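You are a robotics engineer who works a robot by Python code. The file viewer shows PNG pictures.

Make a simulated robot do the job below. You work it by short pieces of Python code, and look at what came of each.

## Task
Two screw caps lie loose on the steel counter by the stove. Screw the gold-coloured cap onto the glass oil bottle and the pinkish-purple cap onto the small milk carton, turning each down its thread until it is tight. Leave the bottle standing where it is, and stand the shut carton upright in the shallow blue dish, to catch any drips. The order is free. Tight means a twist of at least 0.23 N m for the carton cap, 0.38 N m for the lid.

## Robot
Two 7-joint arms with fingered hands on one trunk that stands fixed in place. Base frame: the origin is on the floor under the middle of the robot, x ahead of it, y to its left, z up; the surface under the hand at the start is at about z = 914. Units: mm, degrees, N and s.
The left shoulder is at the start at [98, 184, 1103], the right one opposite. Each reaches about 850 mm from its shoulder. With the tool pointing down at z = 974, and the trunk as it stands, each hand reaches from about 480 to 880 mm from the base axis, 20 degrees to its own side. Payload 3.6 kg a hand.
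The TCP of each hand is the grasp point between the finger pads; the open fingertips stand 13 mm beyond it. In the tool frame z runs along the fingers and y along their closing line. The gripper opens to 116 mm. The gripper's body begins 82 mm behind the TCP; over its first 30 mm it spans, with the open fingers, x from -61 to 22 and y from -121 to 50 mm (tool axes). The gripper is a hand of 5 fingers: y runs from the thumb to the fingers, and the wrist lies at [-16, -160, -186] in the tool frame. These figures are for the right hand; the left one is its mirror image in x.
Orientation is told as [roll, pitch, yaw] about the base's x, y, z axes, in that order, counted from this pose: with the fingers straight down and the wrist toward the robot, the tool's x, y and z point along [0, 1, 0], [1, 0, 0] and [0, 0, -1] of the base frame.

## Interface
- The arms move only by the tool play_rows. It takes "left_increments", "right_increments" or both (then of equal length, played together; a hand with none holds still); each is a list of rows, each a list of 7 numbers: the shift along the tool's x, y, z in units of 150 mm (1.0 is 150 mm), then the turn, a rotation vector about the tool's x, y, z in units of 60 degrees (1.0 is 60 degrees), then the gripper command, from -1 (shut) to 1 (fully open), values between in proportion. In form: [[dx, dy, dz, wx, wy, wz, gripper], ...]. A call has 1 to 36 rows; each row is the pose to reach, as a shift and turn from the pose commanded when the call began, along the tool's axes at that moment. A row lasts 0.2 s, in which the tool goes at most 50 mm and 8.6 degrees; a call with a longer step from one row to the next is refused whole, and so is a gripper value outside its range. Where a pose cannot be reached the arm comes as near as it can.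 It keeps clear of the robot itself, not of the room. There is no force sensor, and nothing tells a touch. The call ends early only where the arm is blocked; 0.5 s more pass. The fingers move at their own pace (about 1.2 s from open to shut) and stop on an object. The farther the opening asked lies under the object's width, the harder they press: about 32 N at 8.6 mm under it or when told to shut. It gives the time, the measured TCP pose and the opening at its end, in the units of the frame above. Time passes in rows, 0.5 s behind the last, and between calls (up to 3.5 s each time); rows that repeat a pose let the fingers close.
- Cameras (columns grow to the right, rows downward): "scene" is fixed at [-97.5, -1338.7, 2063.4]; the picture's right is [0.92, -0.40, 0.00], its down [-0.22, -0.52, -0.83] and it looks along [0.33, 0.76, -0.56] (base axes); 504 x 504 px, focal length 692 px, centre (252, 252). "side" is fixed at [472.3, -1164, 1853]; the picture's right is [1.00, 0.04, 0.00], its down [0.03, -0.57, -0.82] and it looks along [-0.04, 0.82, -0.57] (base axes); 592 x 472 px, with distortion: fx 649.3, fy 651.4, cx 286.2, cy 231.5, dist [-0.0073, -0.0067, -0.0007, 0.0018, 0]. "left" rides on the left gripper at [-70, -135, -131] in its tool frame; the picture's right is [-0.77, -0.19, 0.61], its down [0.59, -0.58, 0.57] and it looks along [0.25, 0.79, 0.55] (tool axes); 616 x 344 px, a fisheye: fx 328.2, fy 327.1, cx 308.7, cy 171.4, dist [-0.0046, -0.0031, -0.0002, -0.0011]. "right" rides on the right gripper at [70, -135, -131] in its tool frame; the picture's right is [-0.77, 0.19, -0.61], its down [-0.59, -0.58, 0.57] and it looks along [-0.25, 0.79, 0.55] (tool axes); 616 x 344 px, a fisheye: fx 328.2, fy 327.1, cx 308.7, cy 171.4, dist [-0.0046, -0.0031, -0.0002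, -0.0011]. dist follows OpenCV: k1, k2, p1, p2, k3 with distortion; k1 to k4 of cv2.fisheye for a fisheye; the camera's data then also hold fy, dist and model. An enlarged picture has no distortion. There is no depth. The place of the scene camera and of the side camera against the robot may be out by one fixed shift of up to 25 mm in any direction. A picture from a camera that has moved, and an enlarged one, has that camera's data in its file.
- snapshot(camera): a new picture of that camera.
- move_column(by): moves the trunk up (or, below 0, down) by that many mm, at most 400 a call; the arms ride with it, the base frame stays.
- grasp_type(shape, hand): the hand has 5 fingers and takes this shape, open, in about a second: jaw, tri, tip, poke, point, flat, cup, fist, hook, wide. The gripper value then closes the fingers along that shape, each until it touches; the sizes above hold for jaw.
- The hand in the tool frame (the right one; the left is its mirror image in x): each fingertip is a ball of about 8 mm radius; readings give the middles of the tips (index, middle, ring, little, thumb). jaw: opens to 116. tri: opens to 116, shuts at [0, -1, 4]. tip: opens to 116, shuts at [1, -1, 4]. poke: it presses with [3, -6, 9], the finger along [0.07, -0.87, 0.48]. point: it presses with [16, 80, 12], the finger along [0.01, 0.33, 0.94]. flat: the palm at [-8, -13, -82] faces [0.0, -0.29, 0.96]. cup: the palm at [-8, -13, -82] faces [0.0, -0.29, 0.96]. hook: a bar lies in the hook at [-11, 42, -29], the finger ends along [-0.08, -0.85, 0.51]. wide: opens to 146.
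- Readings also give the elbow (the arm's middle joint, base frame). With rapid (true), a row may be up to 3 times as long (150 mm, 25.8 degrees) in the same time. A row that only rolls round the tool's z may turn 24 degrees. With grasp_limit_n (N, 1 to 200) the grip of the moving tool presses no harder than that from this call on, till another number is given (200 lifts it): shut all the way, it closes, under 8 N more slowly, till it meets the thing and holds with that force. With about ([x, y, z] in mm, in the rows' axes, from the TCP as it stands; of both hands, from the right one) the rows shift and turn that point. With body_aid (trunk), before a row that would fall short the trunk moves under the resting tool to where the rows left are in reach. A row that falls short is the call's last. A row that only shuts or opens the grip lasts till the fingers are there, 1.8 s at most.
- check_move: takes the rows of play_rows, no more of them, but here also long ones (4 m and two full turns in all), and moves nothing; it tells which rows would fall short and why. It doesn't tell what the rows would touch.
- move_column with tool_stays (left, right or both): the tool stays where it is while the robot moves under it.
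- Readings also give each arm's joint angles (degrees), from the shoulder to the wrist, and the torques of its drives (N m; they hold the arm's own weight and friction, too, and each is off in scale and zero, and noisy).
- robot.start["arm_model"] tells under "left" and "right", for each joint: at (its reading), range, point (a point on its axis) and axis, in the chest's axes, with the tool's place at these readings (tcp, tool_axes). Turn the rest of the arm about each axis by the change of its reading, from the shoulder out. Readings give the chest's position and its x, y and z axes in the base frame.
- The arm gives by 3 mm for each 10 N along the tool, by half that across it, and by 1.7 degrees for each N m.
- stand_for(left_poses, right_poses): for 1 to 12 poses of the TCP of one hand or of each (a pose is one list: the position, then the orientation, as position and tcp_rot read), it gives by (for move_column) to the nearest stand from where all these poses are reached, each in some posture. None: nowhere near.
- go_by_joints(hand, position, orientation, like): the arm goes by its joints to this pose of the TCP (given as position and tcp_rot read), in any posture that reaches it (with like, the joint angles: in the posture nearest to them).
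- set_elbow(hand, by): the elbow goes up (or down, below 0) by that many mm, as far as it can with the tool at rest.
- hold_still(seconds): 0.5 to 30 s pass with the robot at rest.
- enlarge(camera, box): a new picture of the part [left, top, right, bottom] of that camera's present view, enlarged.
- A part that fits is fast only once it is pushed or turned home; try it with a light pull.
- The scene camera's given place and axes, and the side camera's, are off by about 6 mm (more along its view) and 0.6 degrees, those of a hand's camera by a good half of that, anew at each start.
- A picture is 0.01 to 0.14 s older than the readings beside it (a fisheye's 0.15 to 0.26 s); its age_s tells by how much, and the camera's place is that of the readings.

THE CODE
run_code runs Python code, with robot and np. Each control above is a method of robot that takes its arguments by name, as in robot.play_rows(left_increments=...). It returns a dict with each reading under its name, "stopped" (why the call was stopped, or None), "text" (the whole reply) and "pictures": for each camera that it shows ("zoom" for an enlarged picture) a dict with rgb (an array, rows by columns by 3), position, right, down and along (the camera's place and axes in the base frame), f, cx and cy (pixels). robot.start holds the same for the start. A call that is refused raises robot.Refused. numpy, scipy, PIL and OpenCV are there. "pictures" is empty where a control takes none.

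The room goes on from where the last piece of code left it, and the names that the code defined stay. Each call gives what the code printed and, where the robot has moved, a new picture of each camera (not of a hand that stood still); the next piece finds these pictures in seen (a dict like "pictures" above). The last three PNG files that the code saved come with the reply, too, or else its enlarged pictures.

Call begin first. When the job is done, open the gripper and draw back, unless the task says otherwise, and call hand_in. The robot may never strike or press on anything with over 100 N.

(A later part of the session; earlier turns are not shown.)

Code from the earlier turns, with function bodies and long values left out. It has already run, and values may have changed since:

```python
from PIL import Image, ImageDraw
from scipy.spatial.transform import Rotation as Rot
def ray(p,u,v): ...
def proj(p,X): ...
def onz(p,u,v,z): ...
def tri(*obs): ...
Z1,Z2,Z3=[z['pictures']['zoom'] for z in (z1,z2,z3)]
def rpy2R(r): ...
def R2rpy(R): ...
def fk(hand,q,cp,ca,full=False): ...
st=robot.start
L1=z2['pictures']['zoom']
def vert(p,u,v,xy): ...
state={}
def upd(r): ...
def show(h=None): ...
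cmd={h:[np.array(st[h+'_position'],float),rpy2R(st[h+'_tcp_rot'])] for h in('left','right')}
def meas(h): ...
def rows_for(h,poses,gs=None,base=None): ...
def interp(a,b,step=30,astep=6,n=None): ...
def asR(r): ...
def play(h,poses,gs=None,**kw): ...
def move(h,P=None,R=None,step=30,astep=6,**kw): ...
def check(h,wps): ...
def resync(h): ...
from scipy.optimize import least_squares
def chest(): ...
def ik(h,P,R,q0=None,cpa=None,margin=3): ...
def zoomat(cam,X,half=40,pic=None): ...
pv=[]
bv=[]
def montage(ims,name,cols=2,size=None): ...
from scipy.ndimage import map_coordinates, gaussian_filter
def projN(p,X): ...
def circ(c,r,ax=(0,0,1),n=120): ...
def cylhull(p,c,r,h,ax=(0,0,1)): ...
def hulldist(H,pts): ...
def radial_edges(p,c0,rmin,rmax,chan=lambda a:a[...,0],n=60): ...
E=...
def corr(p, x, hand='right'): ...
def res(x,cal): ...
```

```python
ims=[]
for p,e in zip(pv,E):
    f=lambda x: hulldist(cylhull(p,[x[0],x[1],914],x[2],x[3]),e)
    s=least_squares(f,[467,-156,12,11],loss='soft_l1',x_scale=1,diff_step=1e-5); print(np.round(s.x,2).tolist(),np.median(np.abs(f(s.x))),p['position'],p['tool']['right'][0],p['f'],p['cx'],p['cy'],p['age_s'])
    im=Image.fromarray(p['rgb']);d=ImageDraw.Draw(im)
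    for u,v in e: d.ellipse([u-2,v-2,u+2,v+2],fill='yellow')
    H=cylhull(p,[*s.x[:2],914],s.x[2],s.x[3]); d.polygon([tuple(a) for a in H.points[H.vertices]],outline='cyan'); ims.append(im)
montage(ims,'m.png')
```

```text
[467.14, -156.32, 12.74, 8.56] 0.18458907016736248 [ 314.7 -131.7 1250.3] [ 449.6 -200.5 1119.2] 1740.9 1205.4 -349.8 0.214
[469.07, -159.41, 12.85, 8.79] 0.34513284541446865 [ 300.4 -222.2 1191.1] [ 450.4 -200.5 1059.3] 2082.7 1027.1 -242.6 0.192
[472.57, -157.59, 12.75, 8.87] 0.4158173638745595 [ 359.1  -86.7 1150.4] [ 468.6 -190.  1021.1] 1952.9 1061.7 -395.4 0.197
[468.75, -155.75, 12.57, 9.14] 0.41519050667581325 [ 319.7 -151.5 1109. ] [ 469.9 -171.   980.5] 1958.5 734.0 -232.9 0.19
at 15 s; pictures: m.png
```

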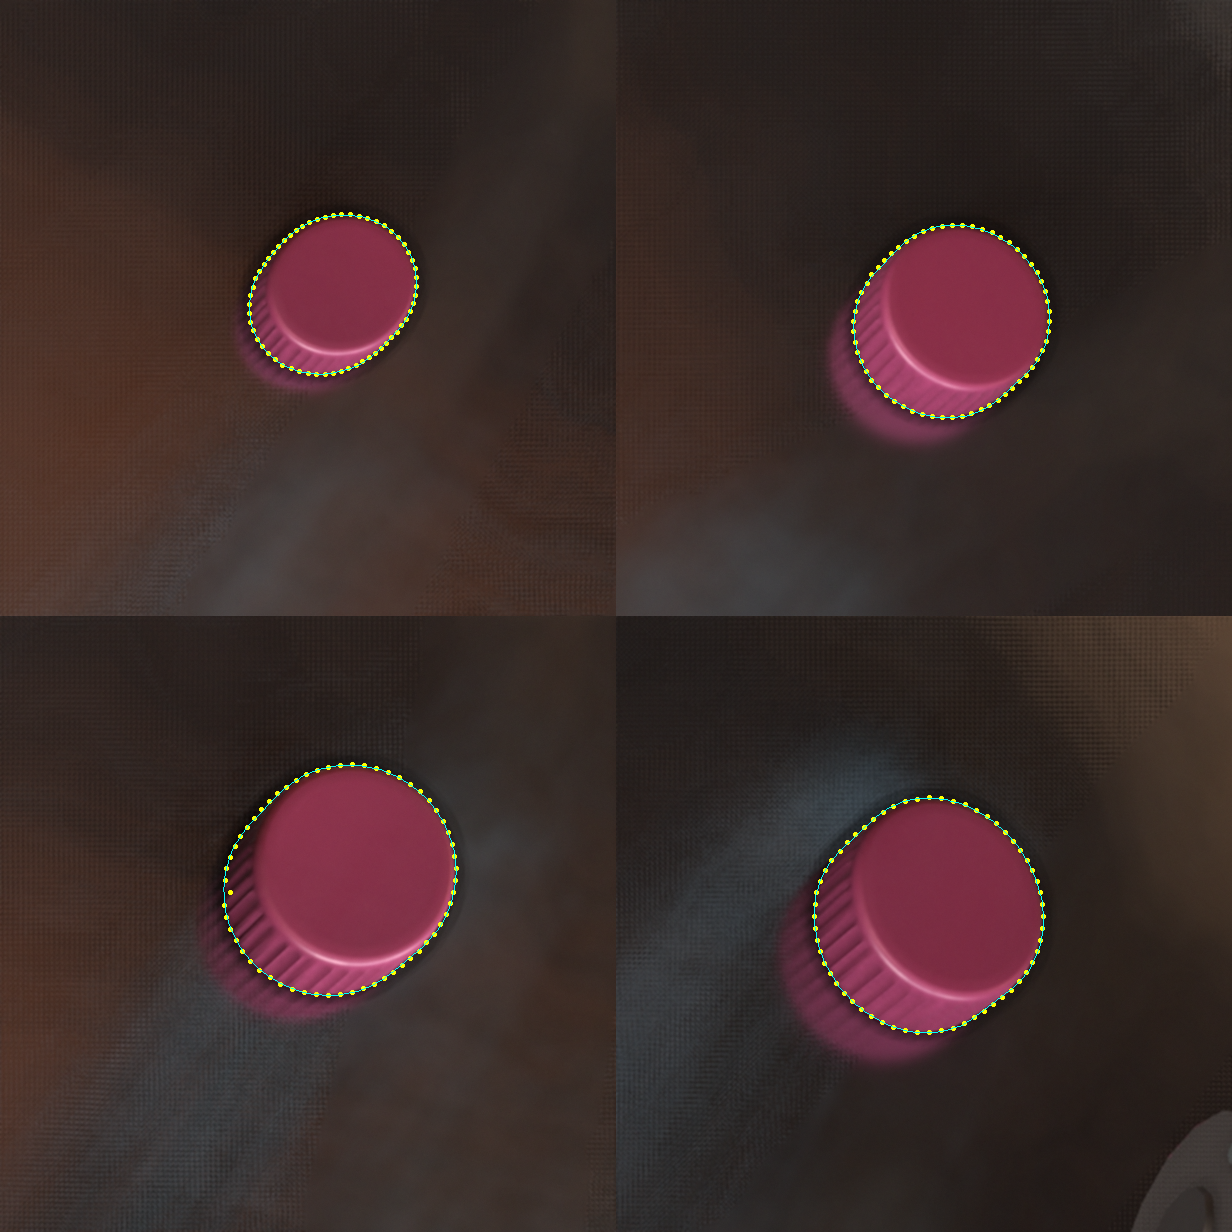

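```python
def settle(t=0.8): return upd(robot.hold_still(seconds=t))
def capedges(p,c,r,h,w=14,chan=lambda a:a[...,0],ax=(0,0,1),n=60):
    H=cylhull(p,c,r,h,ax); c0=H.points[H.vertices].mean(0); c0=projN(p,np.array(c)+np.array(ax)*h/2)[0]
    g=gaussian_filter(chan(p['rgb'].astype(float)),1.2); out=[]
    for t in np.linspace(0,2*np.pi,n,endpoint=False):
        d=np.array([np.cos(t),np.sin(t)]); den=H.equations[:,:2]@d; num=-(H.equations[:,:2]@c0+H.equations[:,2])
        r0=np.min(num[den>1e-9]/den[den>1e-9]); rr=np.arange(r0-w,r0+w,.25); u=c0[0]+rr*d[0]; v=c0[1]+rr*d[1]
        s=np.log(np.maximum(map_coordinates(g,[v-.5,u-.5],order=1),0)+10); k=np.argmin(np.gradient(s)); out.append([u[k],v[k]])
    return np.array(out)
def pinkblob(p):
    a=p['rgb'].astype(float); m=(a[...,0]>105)&(a[...,0]>1.6*a[...,1])&(a[...,2]>1.15*a[...,1])
    v,u=np.nonzero(m); return u.mean(),v.mean(),m
def fitpink(p,z0=914):
    u,v,m=pinkblob(p); c=onz(p,u,v,z0+5); x=np.array([c[0],c[1],12.7,9.])
    for w in(22,10):
        e=capedges(p,[x[0],x[1],z0],x[2],x[3],w)
        f=lambda x: hulldist(cylhull(p,[x[0],x[1],z0],x[2],x[3]),e)
        x=least_squares(f,x,loss='soft_l1',diff_step=1e-5).x
    return x,e,np.median(np.abs(f(x)))
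pv=[];E=[]
for P,r in [([470,-170,980],[0,0,20]),([450,-200,1060],[0,0,40]),([470,-190,1020],[0,0,-20]),([450,-200,1120],[0,0,0]),([465,-185,1000],[0,-20,10]),([468,-165,965],[0,0,0])]:
    move('right',P,r); settle(1.0); p=zoomat('right',[469,-156,920],42); x,e,m=fitpink(p); pv.append(p);E.append(e)
    print(state['right_position'],state['right_tcp_rot'],np.round(x,2).tolist(),round(m,2))
for cal in(0,1):
    s=least_squares(res,np.r_[467,-156,914,12,11,np.ones(6)*.01],args=(cal,),loss='soft_l1',f_scale=.3,diff_step=1e-5,x_scale=1)
    print(np.round(s.x,2).tolist(),s.cost)
    r=res(s.x,cal)[:-6].reshape(-1,60)*0.3*np.sqrt(15); print(np.round(np.median(np.abs(r),1),2).tolist())
```

```text
[469.5, -170.7, 980.6] [0.0, -0.4, 20.1] [469.87, -157.58, 12.7, 9.17] 0.44
[449.7, -200.0, 1059.3] [0.1, 0.2, 39.8] [470.01, -157.96, 12.85, 8.82] 0.39
[469.5, -190.8, 1019.0] [0.3, 0.0, -19.9] [471.64, -157.55, 12.84, 8.78] 0.35
[450.8, -201.3, 1119.8] [0.1, 0.0, -0.1] [470.63, -157.47, 12.81, 8.45] 0.33
[464.2, -185.6, 1000.3] [0.0, -20.0, 10.0] [470.28, -159.43, 12.64, 9.48] 0.34
[467.3, -166.0, 964.8] [0.3, 0.2, -0.1] [470.74, -158.93, 12.63, 9.44] 0.41
[470.65, -157.89, 913.77, 12.82, 8.94, 0.0, 0.0, 0.0, 0.0, 0.0, 0.0] 38.69288091850121
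[0.35, 0.39, 0.91, 0.36, 1.14, 0.88]
[470.96, -159.49, 914.04, 12.72, 8.91, -0.2, 1.4, 1.58, 0.04, -0.24, 0.25] 25.792074307717883
[0.78, 0.15, 0.6, 0.12, 0.84, 0.32]
at 29 s; pictures: scene, right, side, 047_zoom.png, 051_zoom.png, 055_zoom.png
```

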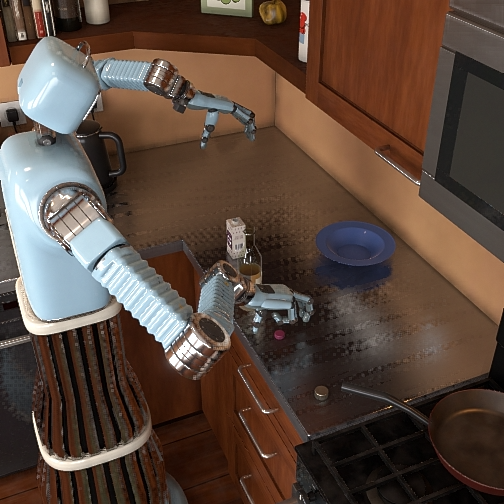

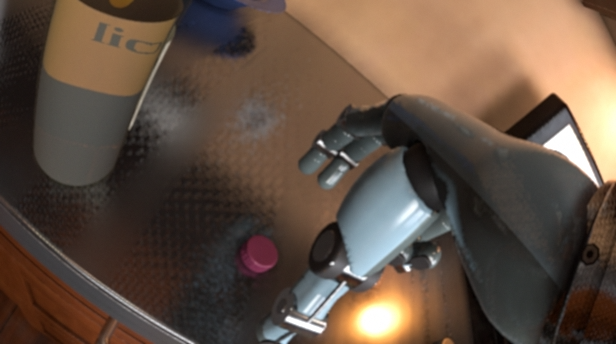

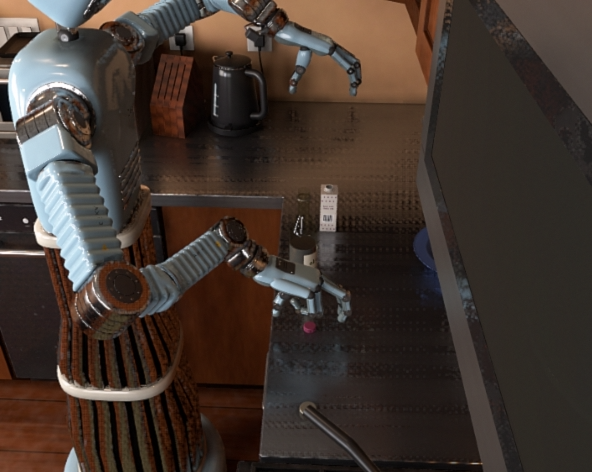

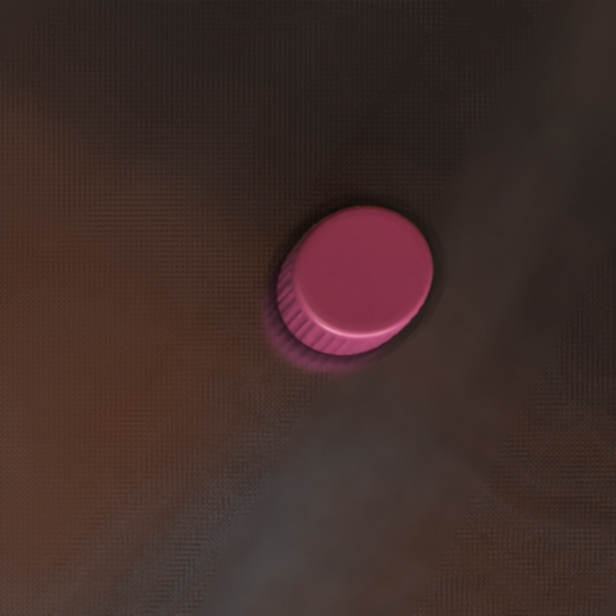

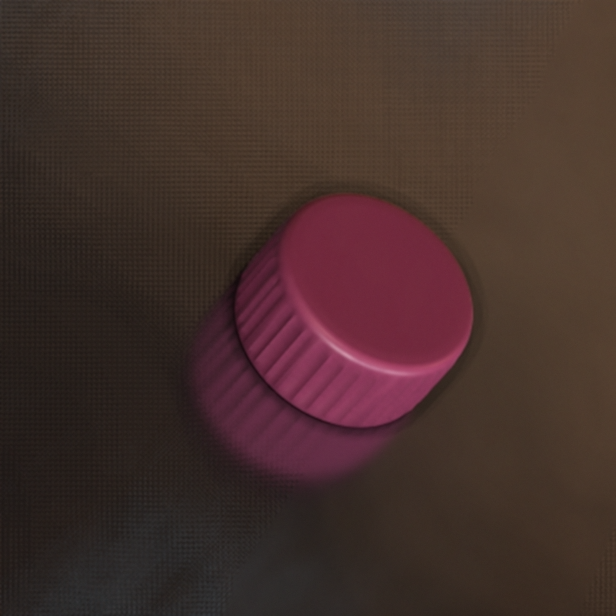

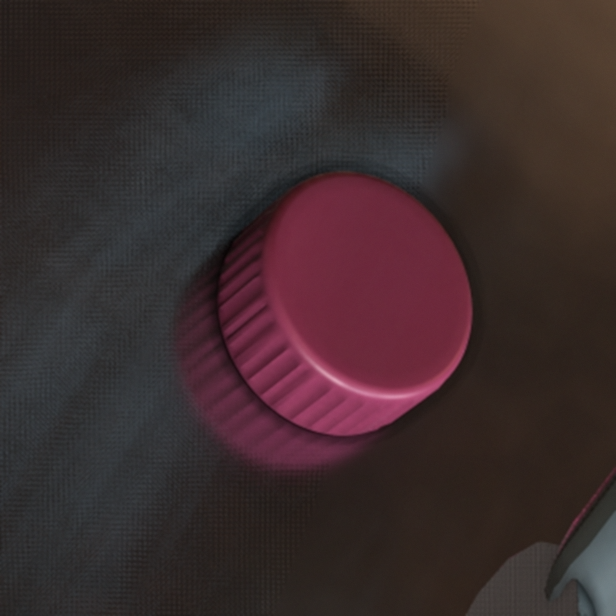

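```python
def setgrip(h,g,n=2,**kw):
    return play(h,[tuple(cmd[h])]*n,[g]*n,**kw)
def w2g(w): return 2*w/116.-1
move('right',[470,-160,985],[0,0,10])
for w in(70,50,40,30,25,17,8):
    setgrip('right',w2g(w)); print(w,state['right_width'],state['right_fingertips'])
setgrip('right',w2g(25)); settle()
a=zoomat('side',[480,-150,1000],45); b=zoomat('scene',[480,-150,1010],40); c=robot.enlarge(camera='right',box=[230,130,430,330])['pictures']['zoom']
```

```text
70 69.0 [[9.8, 43.3, 4.7], [-10.3, 42.1, 4.2], [-26.1, -26.7, -50.5], [-37.2, -29.1, -60.7], [-0.2, -43.4, 4.7]]
50 50.0 [[10.4, 32.5, 4.9], [-10.1, 33.1, 4.2], [-25.8, -26.5, -50.9], [-36.1, -29.8, -60.0], [-0.2, -33.2, 5.4]]
40 40.8 [[10.4, 28.5, 4.6], [-10.4, 28.5, 3.9], [-25.8, -26.5, -50.9], [-36.1, -29.8, -60.0], [0.4, -28.8, 5.0]]
30 30.7 [[9.4, 22.0, 5.3], [-9.9, 22.6, 5.0], [-25.8, -26.5, -50.9], [-36.1, -29.8, -60.0], [0.2, -23.8, 4.5]]
25 24.5 [[8.5, 20.5, 3.7], [-10.1, 20.3, 5.2], [-25.7, -26.5, -50.4], [-38.3, -29.2, -60.4], [0.0, -22.2, 4.4]]
17 15.7 [[10.4, 15.7, 4.8], [-9.8, 16.0, 4.8], [-24.6, -26.5, -51.0], [-38.3, -29.2, -60.4], [0.5, -16.6, 3.1]]
8 9.7 [[9.7, 11.4, 4.3], [-9.7, 11.5, 3.8], [-25.4, -26.2, -50.9], [-38.3, -29.2, -60.4], [-0.3, -11.8, 2.6]]
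at 40 s; pictures: scene, right, side, 068_zoom.png, 070_zoom.png, 071_zoom.png
```

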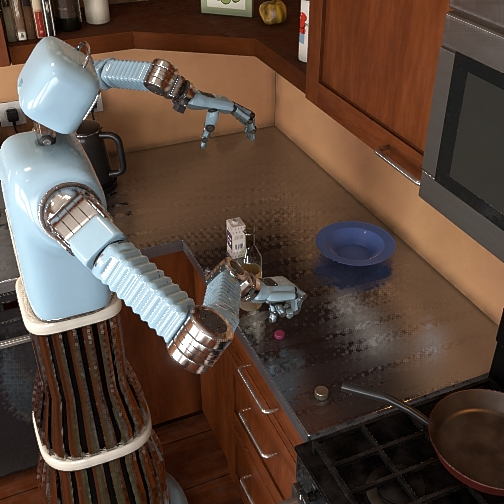

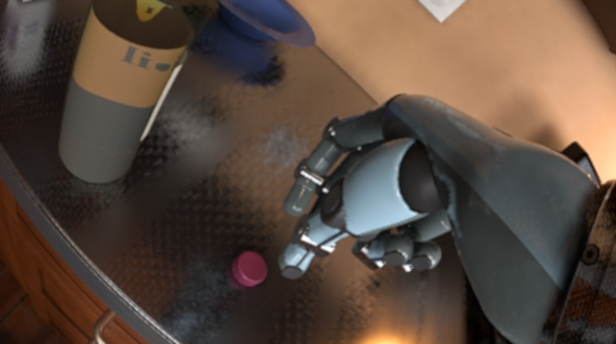

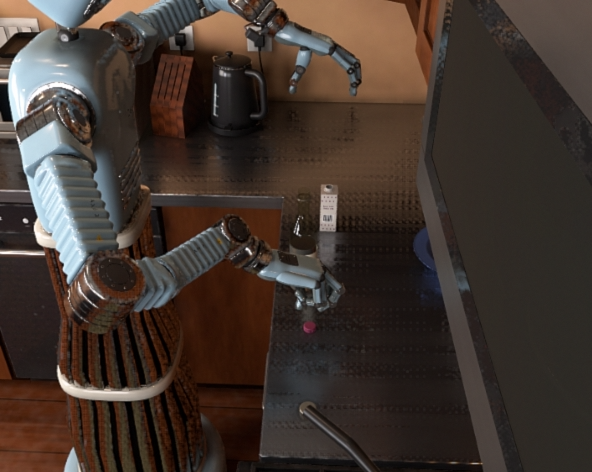

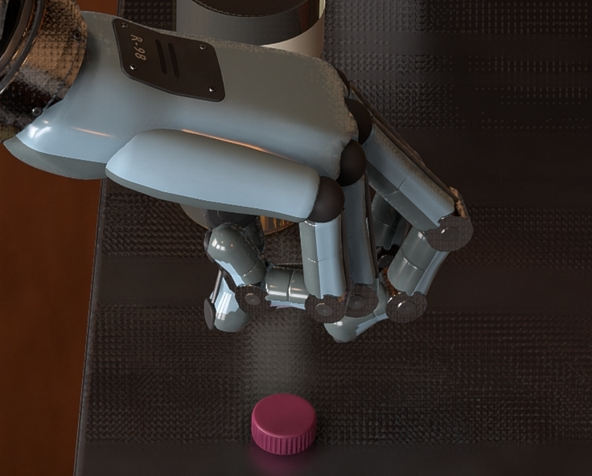

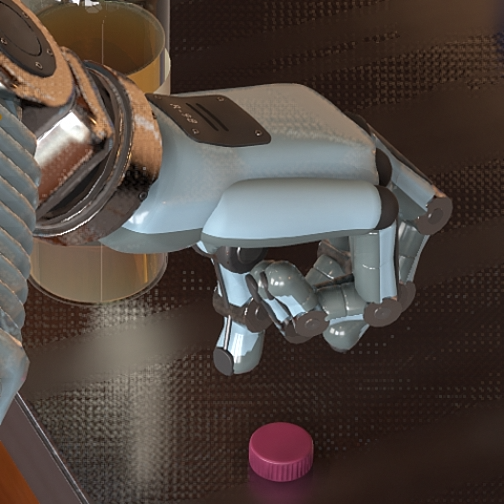

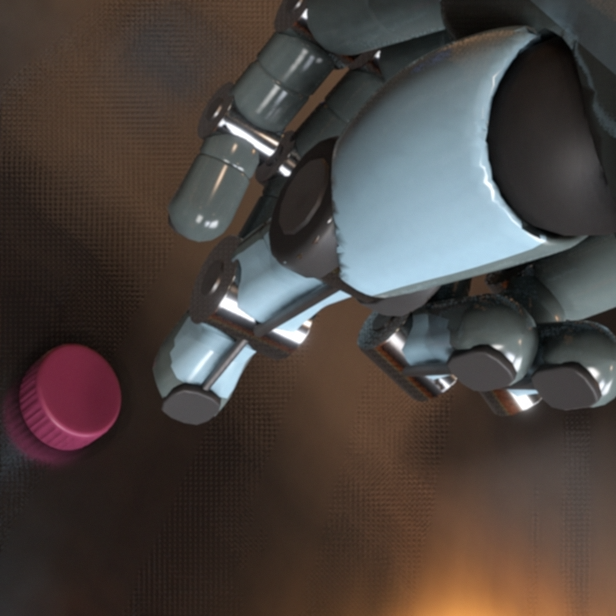

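```python
def sideR(t,yaw=0):
    t=np.radians(t); R=np.array([[0,np.sin(t),-np.cos(t)],[1,0,0],[0,-np.cos(t),-np.sin(t)]]).T
    return Rot.from_euler('z',yaw,degrees=True).as_matrix()@R
RL=sideR(20); G=np.array([505.6,224,976.])
print(R2rpy(RL))
wps=[([500,320,1150],sideR(45)),(G-RL[:,2]*110+[0,0,20],RL),(G,RL)]
q=None
for P,R in wps:
    q,e,pts=ik('left',P,R,q); print(q,round(e,1),pts[3],pts[5])
print(check('left',wps))
```

```text
[-70.   0.   0.]
[ 59.  100.3 -89.  103.8  22.6  16.9 118.2] 0.0 [  99.7  493.1 1429.1] [ 339.9  463.2 1270.3]
[ 35.9  75.1 -81.6  69.9  39.3  48.8 111. ] 0.0 [ 150.1  475.  1293.2] [ 345.5  508.  1082.2]
[ 30.7  64.7 -75.4  76.4  45.1  36.6  95.5] 0.0 [ 156.9  452.1 1239. ] [ 345.5  404.7 1024.5]
every row is in reach
left fingertips at the last pose, as now bent (base frame): [[572.0, 216.0, 983.0], [572.0, 223.0, 965.0], [572.0, 234.0, 950.0], [572.0, 258.0, 942.0], [439.0, 220.0, 975.0]]
at 40 s; pictures: scene, side
```

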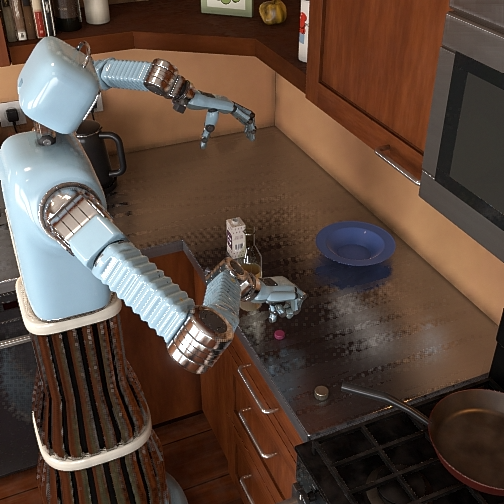

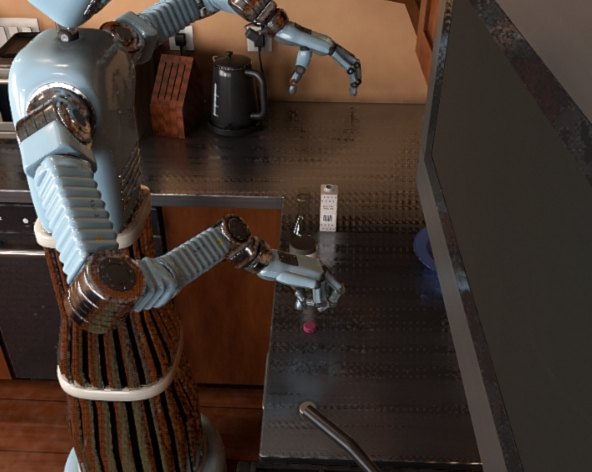

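```python
print('kettle',onz(seen['side'],238,132,914),'knife block',onz(seen['side'],170,137,914))
cvs=[]
move('left',[490,290,1200],sideR(70)); settle(); cvs.append(zoomat('left',[506,222,1000],50))
move('left',[500,310,1120],sideR(45)); settle(); cvs.append(zoomat('left',[506,222,1000],60))
move('left',G-RL[:,2]*90+[0,0,15],RL); settle(); cvs.append(zoomat('left',[506,222,985],85))
show('left')
```

```text
kettle [230.1 748.1 914. ] knife block [ 15.4 702.8 914. ]
left [506.2, 308.1, 1022.2] [-69.8, -0.1, 0.0] w 116.0 q [6.0, 51.3, -11.2, 70.0, 141.1, -46.0, -25.0] elb [78.4, 433.7, 1166.8]
t 46.7 chest [4.2, 0.3, 1363.3] [0.9999, 0.0, -0.0151]
at 47 s; pictures: scene, left, side, 078_zoom.png, 082_zoom.png, 086_zoom.png
```

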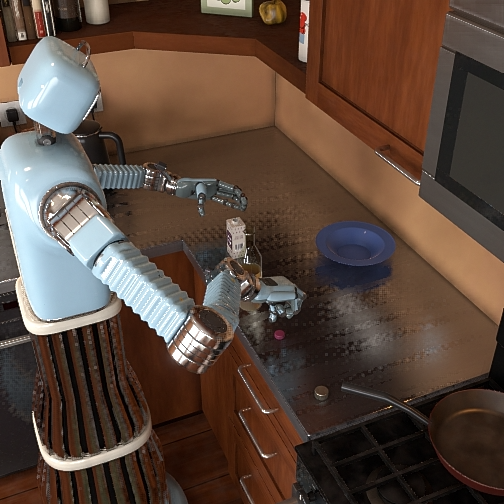

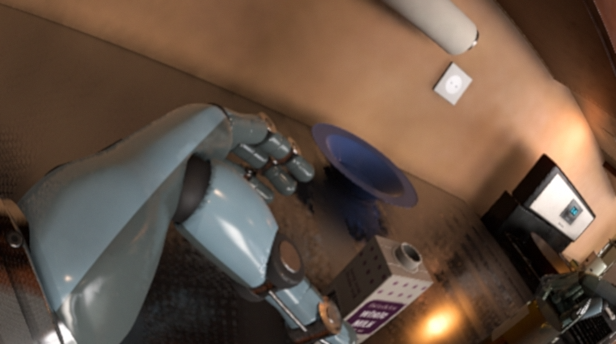

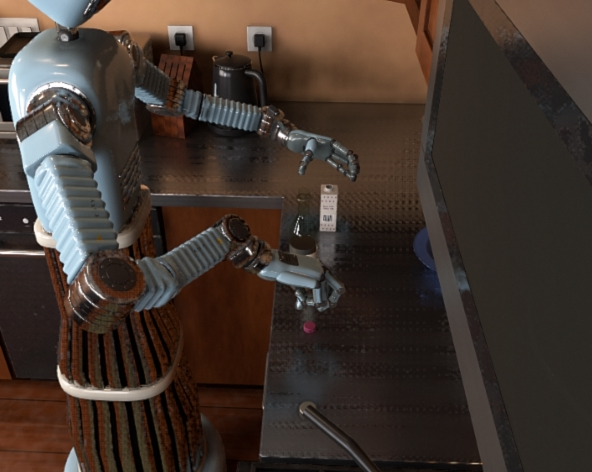

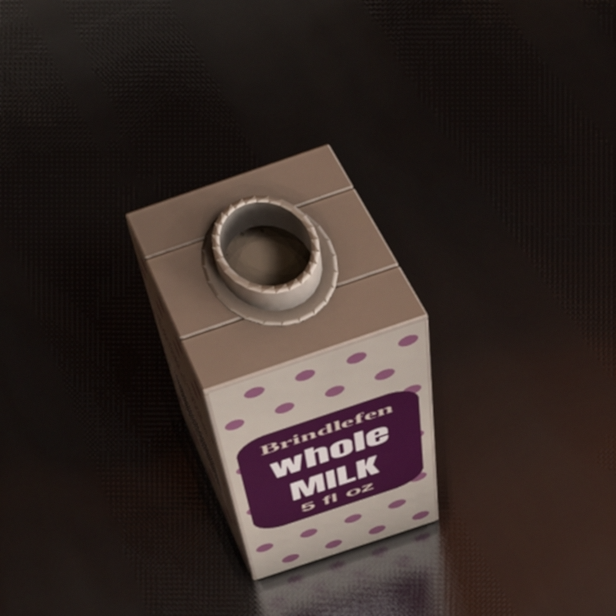

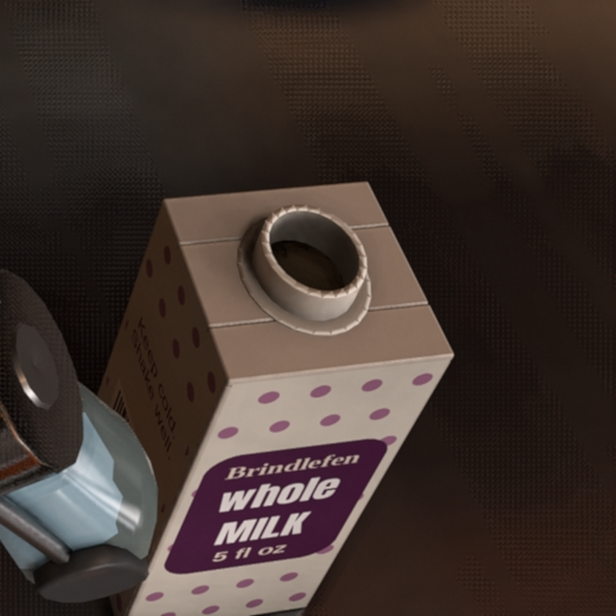

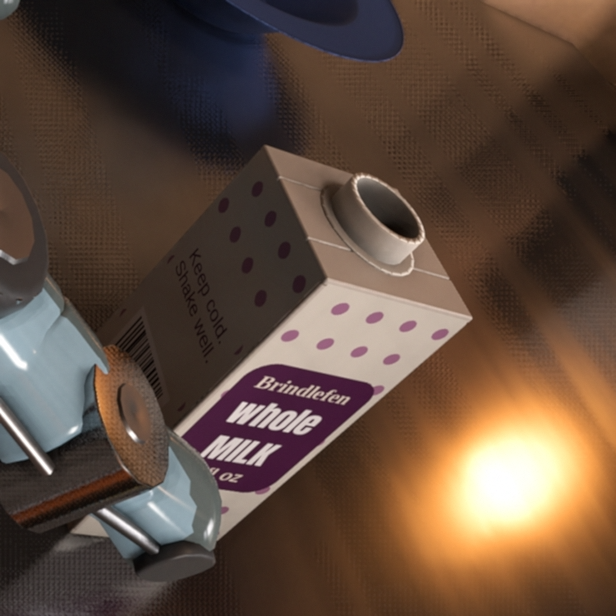

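```python
L1['tool']={'left':(np.array(st['left_position']),rpy2R(st['left_tcp_rot']))}
CO={'A':(-1,1,1),'B':(-1,-1,1),'C':(1,-1,1),'D':(1,1,1),'A0':(-1,1,0),'B0':(-1,-1,0),'C0':(1,-1,0),'D0':(1,1,0)}
obsL=[(L1,dict(A=(194,434),B=(348,357),C=(271,220),D=(130,295),A0=(333,517),B0=(466,455),N=(222,316))),
(cvs[0],dict(A=(204,389),B=(428,315),C=(329,145),D=(126,215),A0=(254,579),B0=(438,521),N=(266,245))),
(cvs[1],dict(A=(231,379),B=(454,354),C=(368,182),D=(165,199),N=(314,251))),
(cvs[2],dict(A=(328,279),B=(473,319),D=(266,145),D0=(72,532),N=(389,207)))]
def cpt(k,x):
    if k=='N': l=np.array([0,0,x[6]])
    else: s=CO[k]; l=np.array([s[0]*x[3]/2,s[1]*x[4]/2,s[2]*x[5]])
    return Rot.from_euler('z',x[2],degrees=True).apply(l)+[x[0],x[1],914]
def resL(x):
    o=[]
    for p,ob in obsL:
        q=corr(p,x[7:13],'left')
        for k,uv in ob.items():
            X=cpt(k,x); o+=list((proj(q,X)-uv)*np.linalg.norm(X-p['position'])/p['f']/0.7)
    return np.r_[o,x[7:10]/2,x[10:13]/.25]
s=least_squares(resL,np.r_[506,222,0.1,39,46,109,117,np.ones(6)*.01]); print(np.round(s.x,2).tolist(),s.cost); print(resL(s.x)*.7)
cart=s.x[:7].copy(); calL=s.x[7:].copy(); calR=np.array([-0.2,1.4,1.58,0.04,-0.24,0.25])
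q=corr(cvs[0],calL,'left'); zN=914+cart[6]
for uv in[(211,240),(321,252),(262,196),(273,293)]: print(np.linalg.norm(onz(q,*uv,zN)[:2]-cart[:2]))
for uv in[(202,258),(339,272),(285,326)]: print(np.linalg.norm(onz(q,*uv,914+cart[5]+1)[:2]-cart[:2]))
```

```text
[483.86, 211.04, -4.94, 32.88, 42.66, 116.89, 124.45, -6.08, -8.77, 16.1, 1.3, 1.25, 3.93] 1110.68975892933
[ -2.8  -1.2  -4.2  -0.6  -2.    3.1  -0.6   2.8   4.1  -3.    2.4  -2.1
  -2.5   1.4  -1.8  -3.   -3.1  -3.7  -0.7   0.4   0.2   0.8   3.1   2.8
   0.4   2.4  -1.5  -1.6   1.8   1.7   2.    1.2   3.4   5.2   3.1   5.6
   2.6   2.9   1.9   0.3   2.6   0.1   2.6   4.9 -11.5 -21.1   2.3   2.6
  -2.1  -3.1   5.6   3.6   3.5  11. ]
8.91786557653653
11.105530458966744
8.560666166348403
10.723798504169316
11.486911603457798
13.778261945180963
14.046156220852133
at 47 s; pictures: none, as the robot has not moved
```

```python
obsL[3][1]['A0']=obsL[3][1].pop('D0')
s=least_squares(resL,np.r_[506,222,0.1,39,46,109,117,np.ones(6)*.01]); print(np.round(s.x,2).tolist(),s.cost); print(resL(s.x)*.7)
cart=s.x[:7].copy(); calL=s.x[7:].copy()
q=corr(cvs[0],calL,'left'); zN=914+cart[6]
for uv in[(211,240),(321,252),(262,196),(273,293)]: print(np.linalg.norm(onz(q,*uv,zN)[:2]-cart[:2]))
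for uv in[(202,258),(339,272),(285,326)]: print(np.linalg.norm(onz(q,*uv,914+cart[5]+1)[:2]-cart[:2]))
```

```text
[506.26, 221.37, -0.85, 39.39, 46.33, 107.58, 115.48, -0.86, -0.02, -0.14, -0.07, -0.02, 0.05] 19.68551555879945
[ 0.5  0.7  0.5  1.   0.1  0.5  0.7  0.2 -0.2  0.4  0.7  0.2  0.5  0.6
 -0.6 -0.4 -1.1 -0.7 -1.  -0.7 -0.4 -0.8 -0.7 -0.6 -1.  -1.4 -0.8 -1.
  0.7  0.6  0.9  0.4  0.7  0.1  0.7  0.3  0.9  0.1  0.2  0.2  0.  -0.2
 -0.1 -0.  -0.2  0.4 -0.9  0.1 -0.3 -0.  -0.1 -0.2 -0.   0.1]
10.208241772423955
11.230490379780285
9.829254256960075
10.932291209933545
12.802269157905764
14.25512250951335
14.53245218167644
at 47 s; pictures: none, as the robot has not moved
```

```python
RL=sideR(20,-0.8); G=np.array([506.3,222.5,974.])
setgrip('left',w2g(80))
move('left',G-RL[:,2]*40,RL,step=20); move('left',G,RL,step=12); settle(0.6); show('left')
setgrip('left',w2g(52)); print(state['left_fingertips'])
P,R=meas('left'); print(P+np.array(state['left_fingertips'])@R.T)
a=zoomat('side',[516,222,1000],45); b=zoomat('scene',[510,230,1000],40)
```

```text
left [507.8, 222.1, 975.2] [-70.2, 0.1, -0.5] w 80.8 q [6.1, 42.9, -16.9, 74.0, 137.3, -36.9, -27.7] elb [78.0, 396.2, 1132.8]
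t 51.4 chest [4.2, 0.2, 1363.1] [0.9999, 0.0, -0.0151]
[[-8.9, 34.1, 5.0], [9.8, 34.4, 4.2], [27.0, 34.4, 0.2], [43.8, 37.6, -16.7], [0.0, -34.1, 4.7]]
[[541.8 214.  981.9]
 [542.2 221.1 964.6]
 [542.2 230.7 949.8]
 [545.6 252.2 939.7]
 [473.7 217.9 973.8]]
at 53 s; pictures: scene, left, side, 094_zoom.png, 096_zoom.png
```

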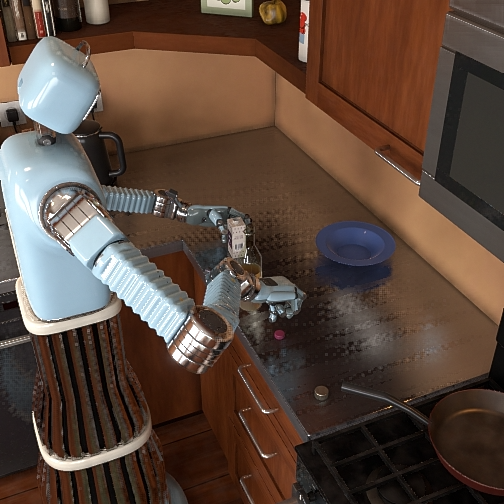

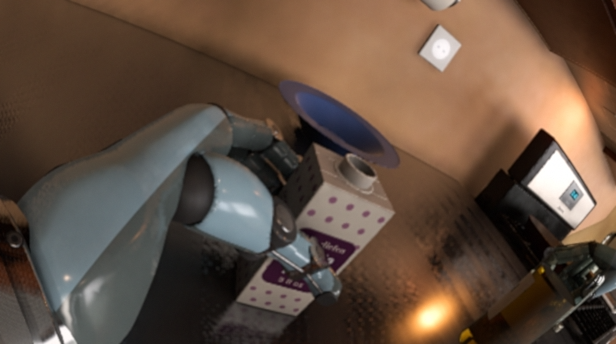

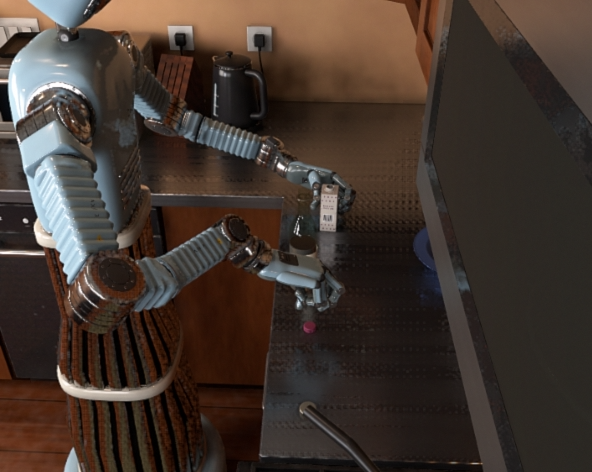

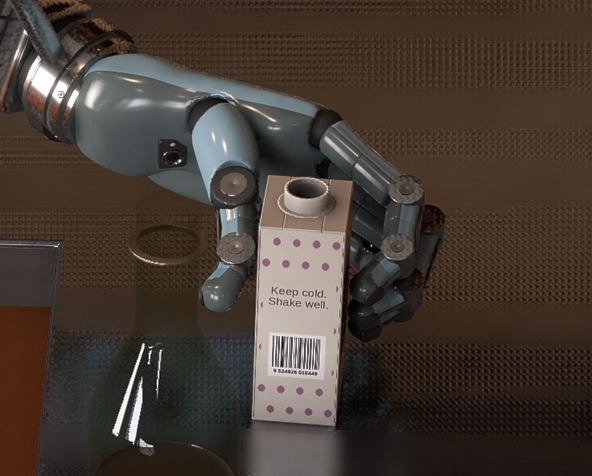

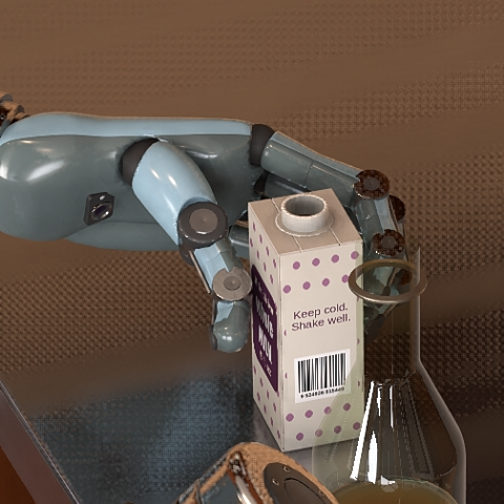

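```python
move('left',G+[-1.2,0,0],RL)
ws=[48,45,42,40,38,36,33,30,27,25]
play('left',[tuple(cmd['left'])]*len(ws),[w2g(w) for w in ws],grasp_limit_n=22)
setgrip('left',-1,3); settle(); show('left')
P,R=meas('left'); print(P+np.array(state['left_fingertips'])@R.T)
def drawbox(p,x,name=None,extra=[]):
    im=Image.fromarray(p['rgb']); d=ImageDraw.Draw(im)
    for a,b in[('A','B'),('B','C'),('C','D'),('D','A'),('A','A0'),('B','B0'),('A0','B0'),('C','C0'),('B0','C0')]:
        d.line([tuple(proj(p,cpt(a,x))),tuple(proj(p,cpt(b,x)))],fill='lime')
    d.polygon([tuple(u) for u in projN(p,circ(cpt('N',x),10.5))],outline='cyan')
    if name: im.save(name)
    return im
a2=zoomat('side',[516,222,1000],45); lc=zoomat('left',[506,222,985],105)
montage([a2['rgb'],drawbox(corr(lc,calL,'left'),cart)],'m.png')
```

```text
left [506.5, 222.4, 974.5] [-70.2, 0.0, -0.4] w 36.4 q [5.7, 42.8, -16.7, 74.3, 137.3, -36.9, -27.9] elb [79.1, 398.5, 1130.3]
t 58.2 chest [4.2, 0.2, 1363.1] [0.9999, 0.0, -0.0151]
[[534.7 214.8 981.9]
 [536.9 220.1 963.5]
 [538.7 231.8 948. ]
 [530.8 253.3 939.2]
 [483.2 218.2 973.6]]
at 58 s; pictures: scene, left, side, m.png
```

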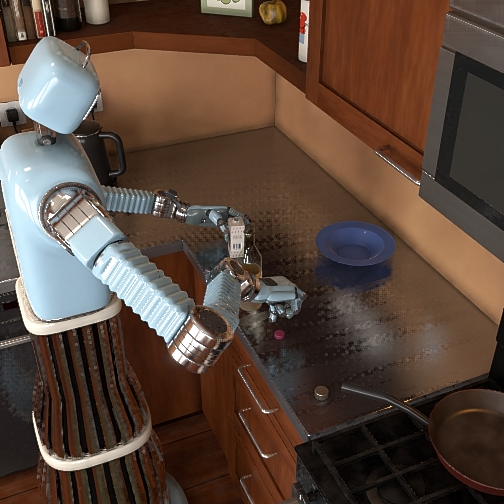

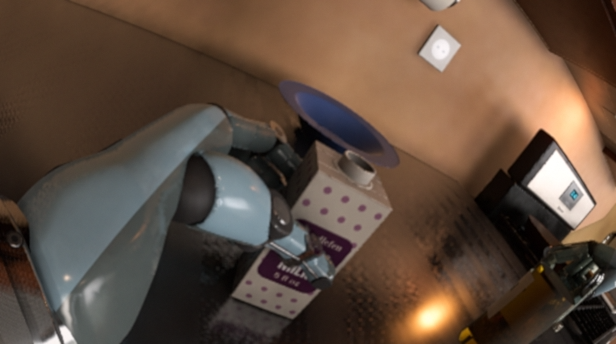

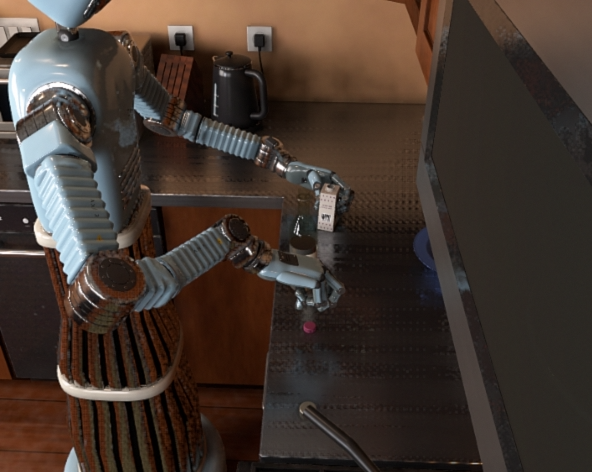

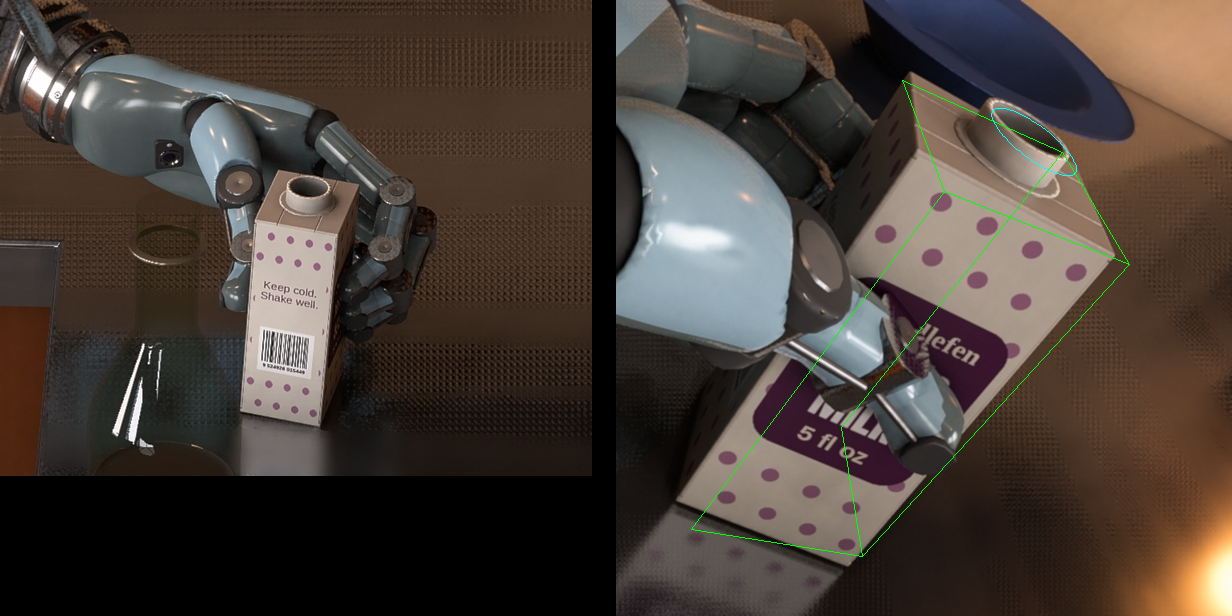

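```python
dims=cart[3:7].copy()
def cl(k):
    if k=='N': return np.array([0,0,dims[3]])
    s=CO[k]; return np.array([s[0]*dims[0]/2,s[1]*dims[1]/2,s[2]*dims[2]])
def cw(k,x): return Rot.from_euler('xyz',x[3:6],degrees=True).apply(cl(k))+x[:3]
def shifted(p,d):
    q=dict(p); q['position']=p['position']+np.array(d); return q
# side camera shift from the undisturbed carton (picture a) and the pink cap
x0=np.r_[cart[:2],914,0,0,cart[2]]
oa=dict(A=(267,175),D=(353,181),B=(260,222),C=(348,228),B0=(252,420),C0=(336,426),N=(307,188))
def calfix(p,x):
    q=dict(p); dR=Rot.from_rotvec(np.radians(x[3:6])).as_matrix(); q['position']=p['position']+x[:3]
    for k in('right','down','along'): q[k]=dR@p[k]
    return q
def rs(x):
    q=calfix(a,x); o=[(proj(q,cw(k,x0))-uv)/2 for k,uv in oa.items()]
    o.append((proj(calfix(Z3,x),[470.8,-158.8,923.7])-(261,86))/1.)
    return np.r_[np.concatenate(o),x[:3]/15,x[3:]/.5]
s=least_squares(rs,np.ones(6)*.01); calS=s.x; print(np.round(calS,2).tolist(),rs(s.x))
def fitcart(obs,x):
    def f(x): return np.concatenate([(proj(p,cw(k,x))-uv)*np.linalg.norm(x[:3]-p['position'])/p['f'] for p,ob in obs for k,uv in ob.items()])
    s=least_squares(f,x); print('pose',np.round(s.x,2).tolist(),'rms',np.sqrt(np.mean(s.fun**2)),'neck',cw('N',s.x)); return s.x
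oS=(calfix(a2,calS),dict(A=(276,170),D=(360,183),B=(254,219),C=(339,232),B0=(240,411),C0=(321,425),N=(309,186)))
oLc=(corr(lc,calL,'left'),dict(D=(912-616,73),A=(918-616,150),B=(1115-616,255),A0=(677-616,501),B0=(848-616,566),N=(1026-616,129)))
xc=fitcart([oS,oLc],x0); fitcart([oS],x0); fitcart([oLc],x0)
```

```text
[-0.11, 18.32, -13.79, 0.05, -0.55, 0.84] [-0.9 -0.4 -1.6 -1.4  1.1  2.   0.5  1.   0.5  0.2  0.2 -0.7  0.2 -0.5
  0.1 -0.2 -0.   1.2 -0.9  0.1 -1.1  1.7]
pose [505.52, 222.39, 914.96, -0.41, 1.01, -13.55] rms 1.010873735338052 neck [ 507.7  222.7 1030.4]
pose [504.14, 231.11, 909.06, -0.13, 1.44, -11.86] rms 0.27240600233806694 neck [ 507.   230.8 1024.5]
pose [507.32, 221.36, 913.49, -0.1, 2.36, -13.63] rms 0.1673800772018089 neck [ 512.   220.4 1028.9]
at 58 s; pictures: none, as the robot has not moved
```

```python
def rot_about(pose,c,w):
    dR=Rot.from_rotvec(w,degrees=True).as_matrix(); c=np.array(c,float); return c+dR@(pose[0]-c),dR@pose[1]
P,R=rot_about(cmd['left'],[507,221,914],[0,-1.7,0]); move('left',P+[0,0,-1.2],R); settle(); show('left')
a3=zoomat('side',[516,222,1000],45); lc=zoomat('left',[506,222,985],105)
montage([a3['rgb'],lc['rgb']],'m.png')
```

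```text
left [503.4, 222.6, 973.4] [-70.1, -1.9, -0.8] w 36.4 q [5.2, 41.3, -15.1, 73.3, 137.6, -38.6, -30.9] elb [77.2, 393.7, 1125.1]
t 59.6 chest [4.1, 0.2, 1363.1] [0.9999, 0.0, -0.015]
at 60 s; pictures: scene, side, m.png
```

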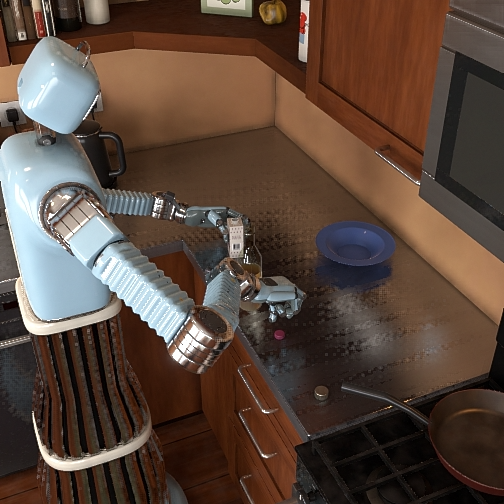

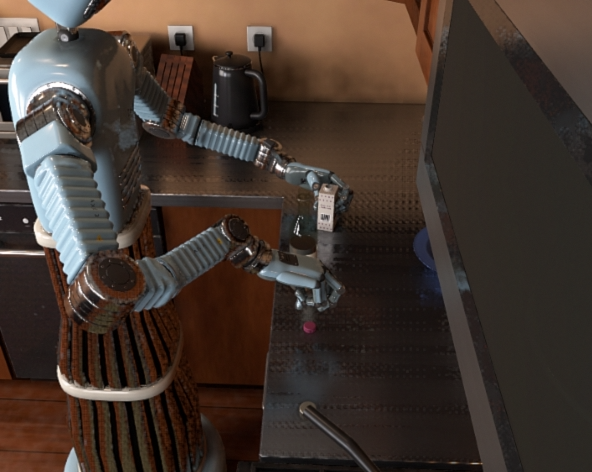

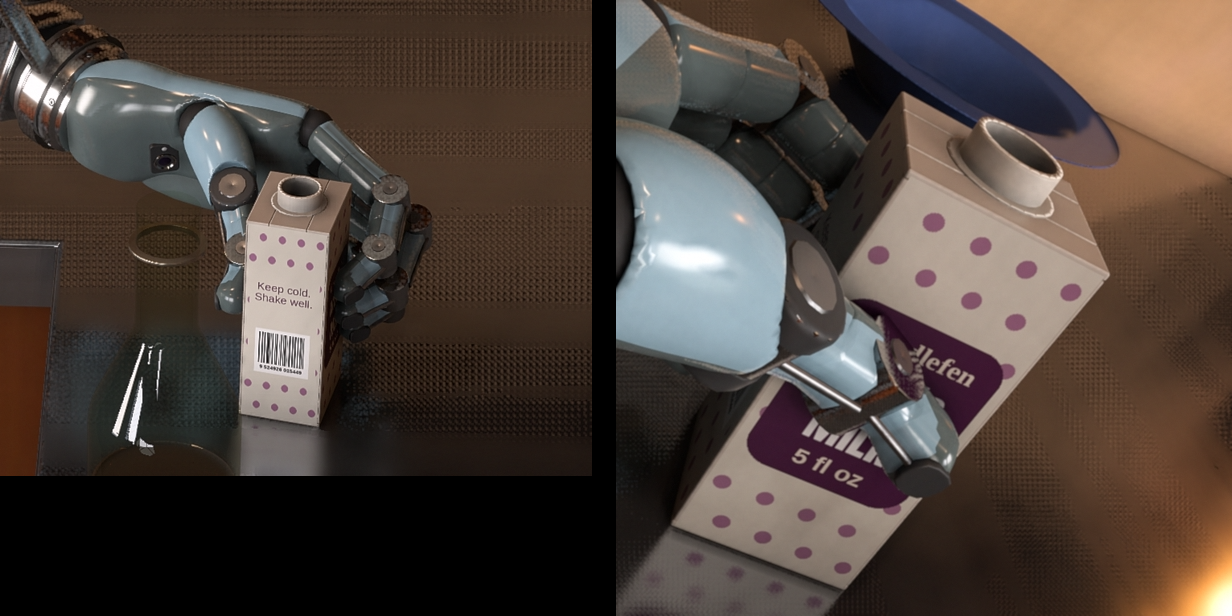

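```python
oLc=(corr(lc,calL,'left'),dict(D=(903-616,91),A=(910-616,169),B=(1110-616,274),A0=(671-616,524),B0=(845-616,590),N=(1021-616,147)))
xc=fitcart([oLc],x0)
PK=np.array([470.8,-158.8])
setgrip('right',w2g(42))
Rg=rpy2R([0,0,20])
def capTCP(c,R,z,off=1.0): 
    p=np.r_[c[:2],z]-R[:,1]*off; return p
move('right',capTCP(PK,Rg,945),Rg,step=15); settle(); show('right')
move('right',capTCP(PK,Rg,929),Rg,step=6); settle(); show('right')
P,R=meas('right'); print(P+np.array(state['right_fingertips'])@R.T)
r1=zoomat('right',[*PK,920],55); s1=zoomat('side',[478,-160,935],30); s2=zoomat('scene',[478,-170,940],25)
```

```text
pose [505.23, 222.51, 911.92, -0.09, 0.54, -13.98] rms 0.08139082777461358 neck [ 506.3  222.4 1027.4]
right [469.4, -160.3, 945.2] [0.4, 0.0, 19.7] w 41.4 q [31.2, 63.4, -64.3, 114.5, 9.4, -40.4, 67.0] elb [164.6, -444.9, 1240.1]
t 62.2 chest [4.1, 0.2, 1363.1] [0.9999, 0.0, -0.015]
right [469.5, -159.1, 929.6] [0.4, 0.0, 19.7] w 41.4 q [29.8, 61.5, -64.3, 111.9, 7.5, -39.0, 67.0] elb [164.5, -442.2, 1229.6]
t 64.0 chest [4.2, 0.1, 1363.1] [0.9999, 0.0, -0.015]
[[ 493.9 -139.4  926. ]
 [ 498.7 -159.2  924.7]
 [ 453.5 -192.2  980.3]
 [ 455.1 -205.4  989.7]
 [ 441.9 -169.4  925.9]]
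at 64 s; pictures: scene, right, left, side, 120_zoom.png, 122_zoom.png, 124_zoom.png
```

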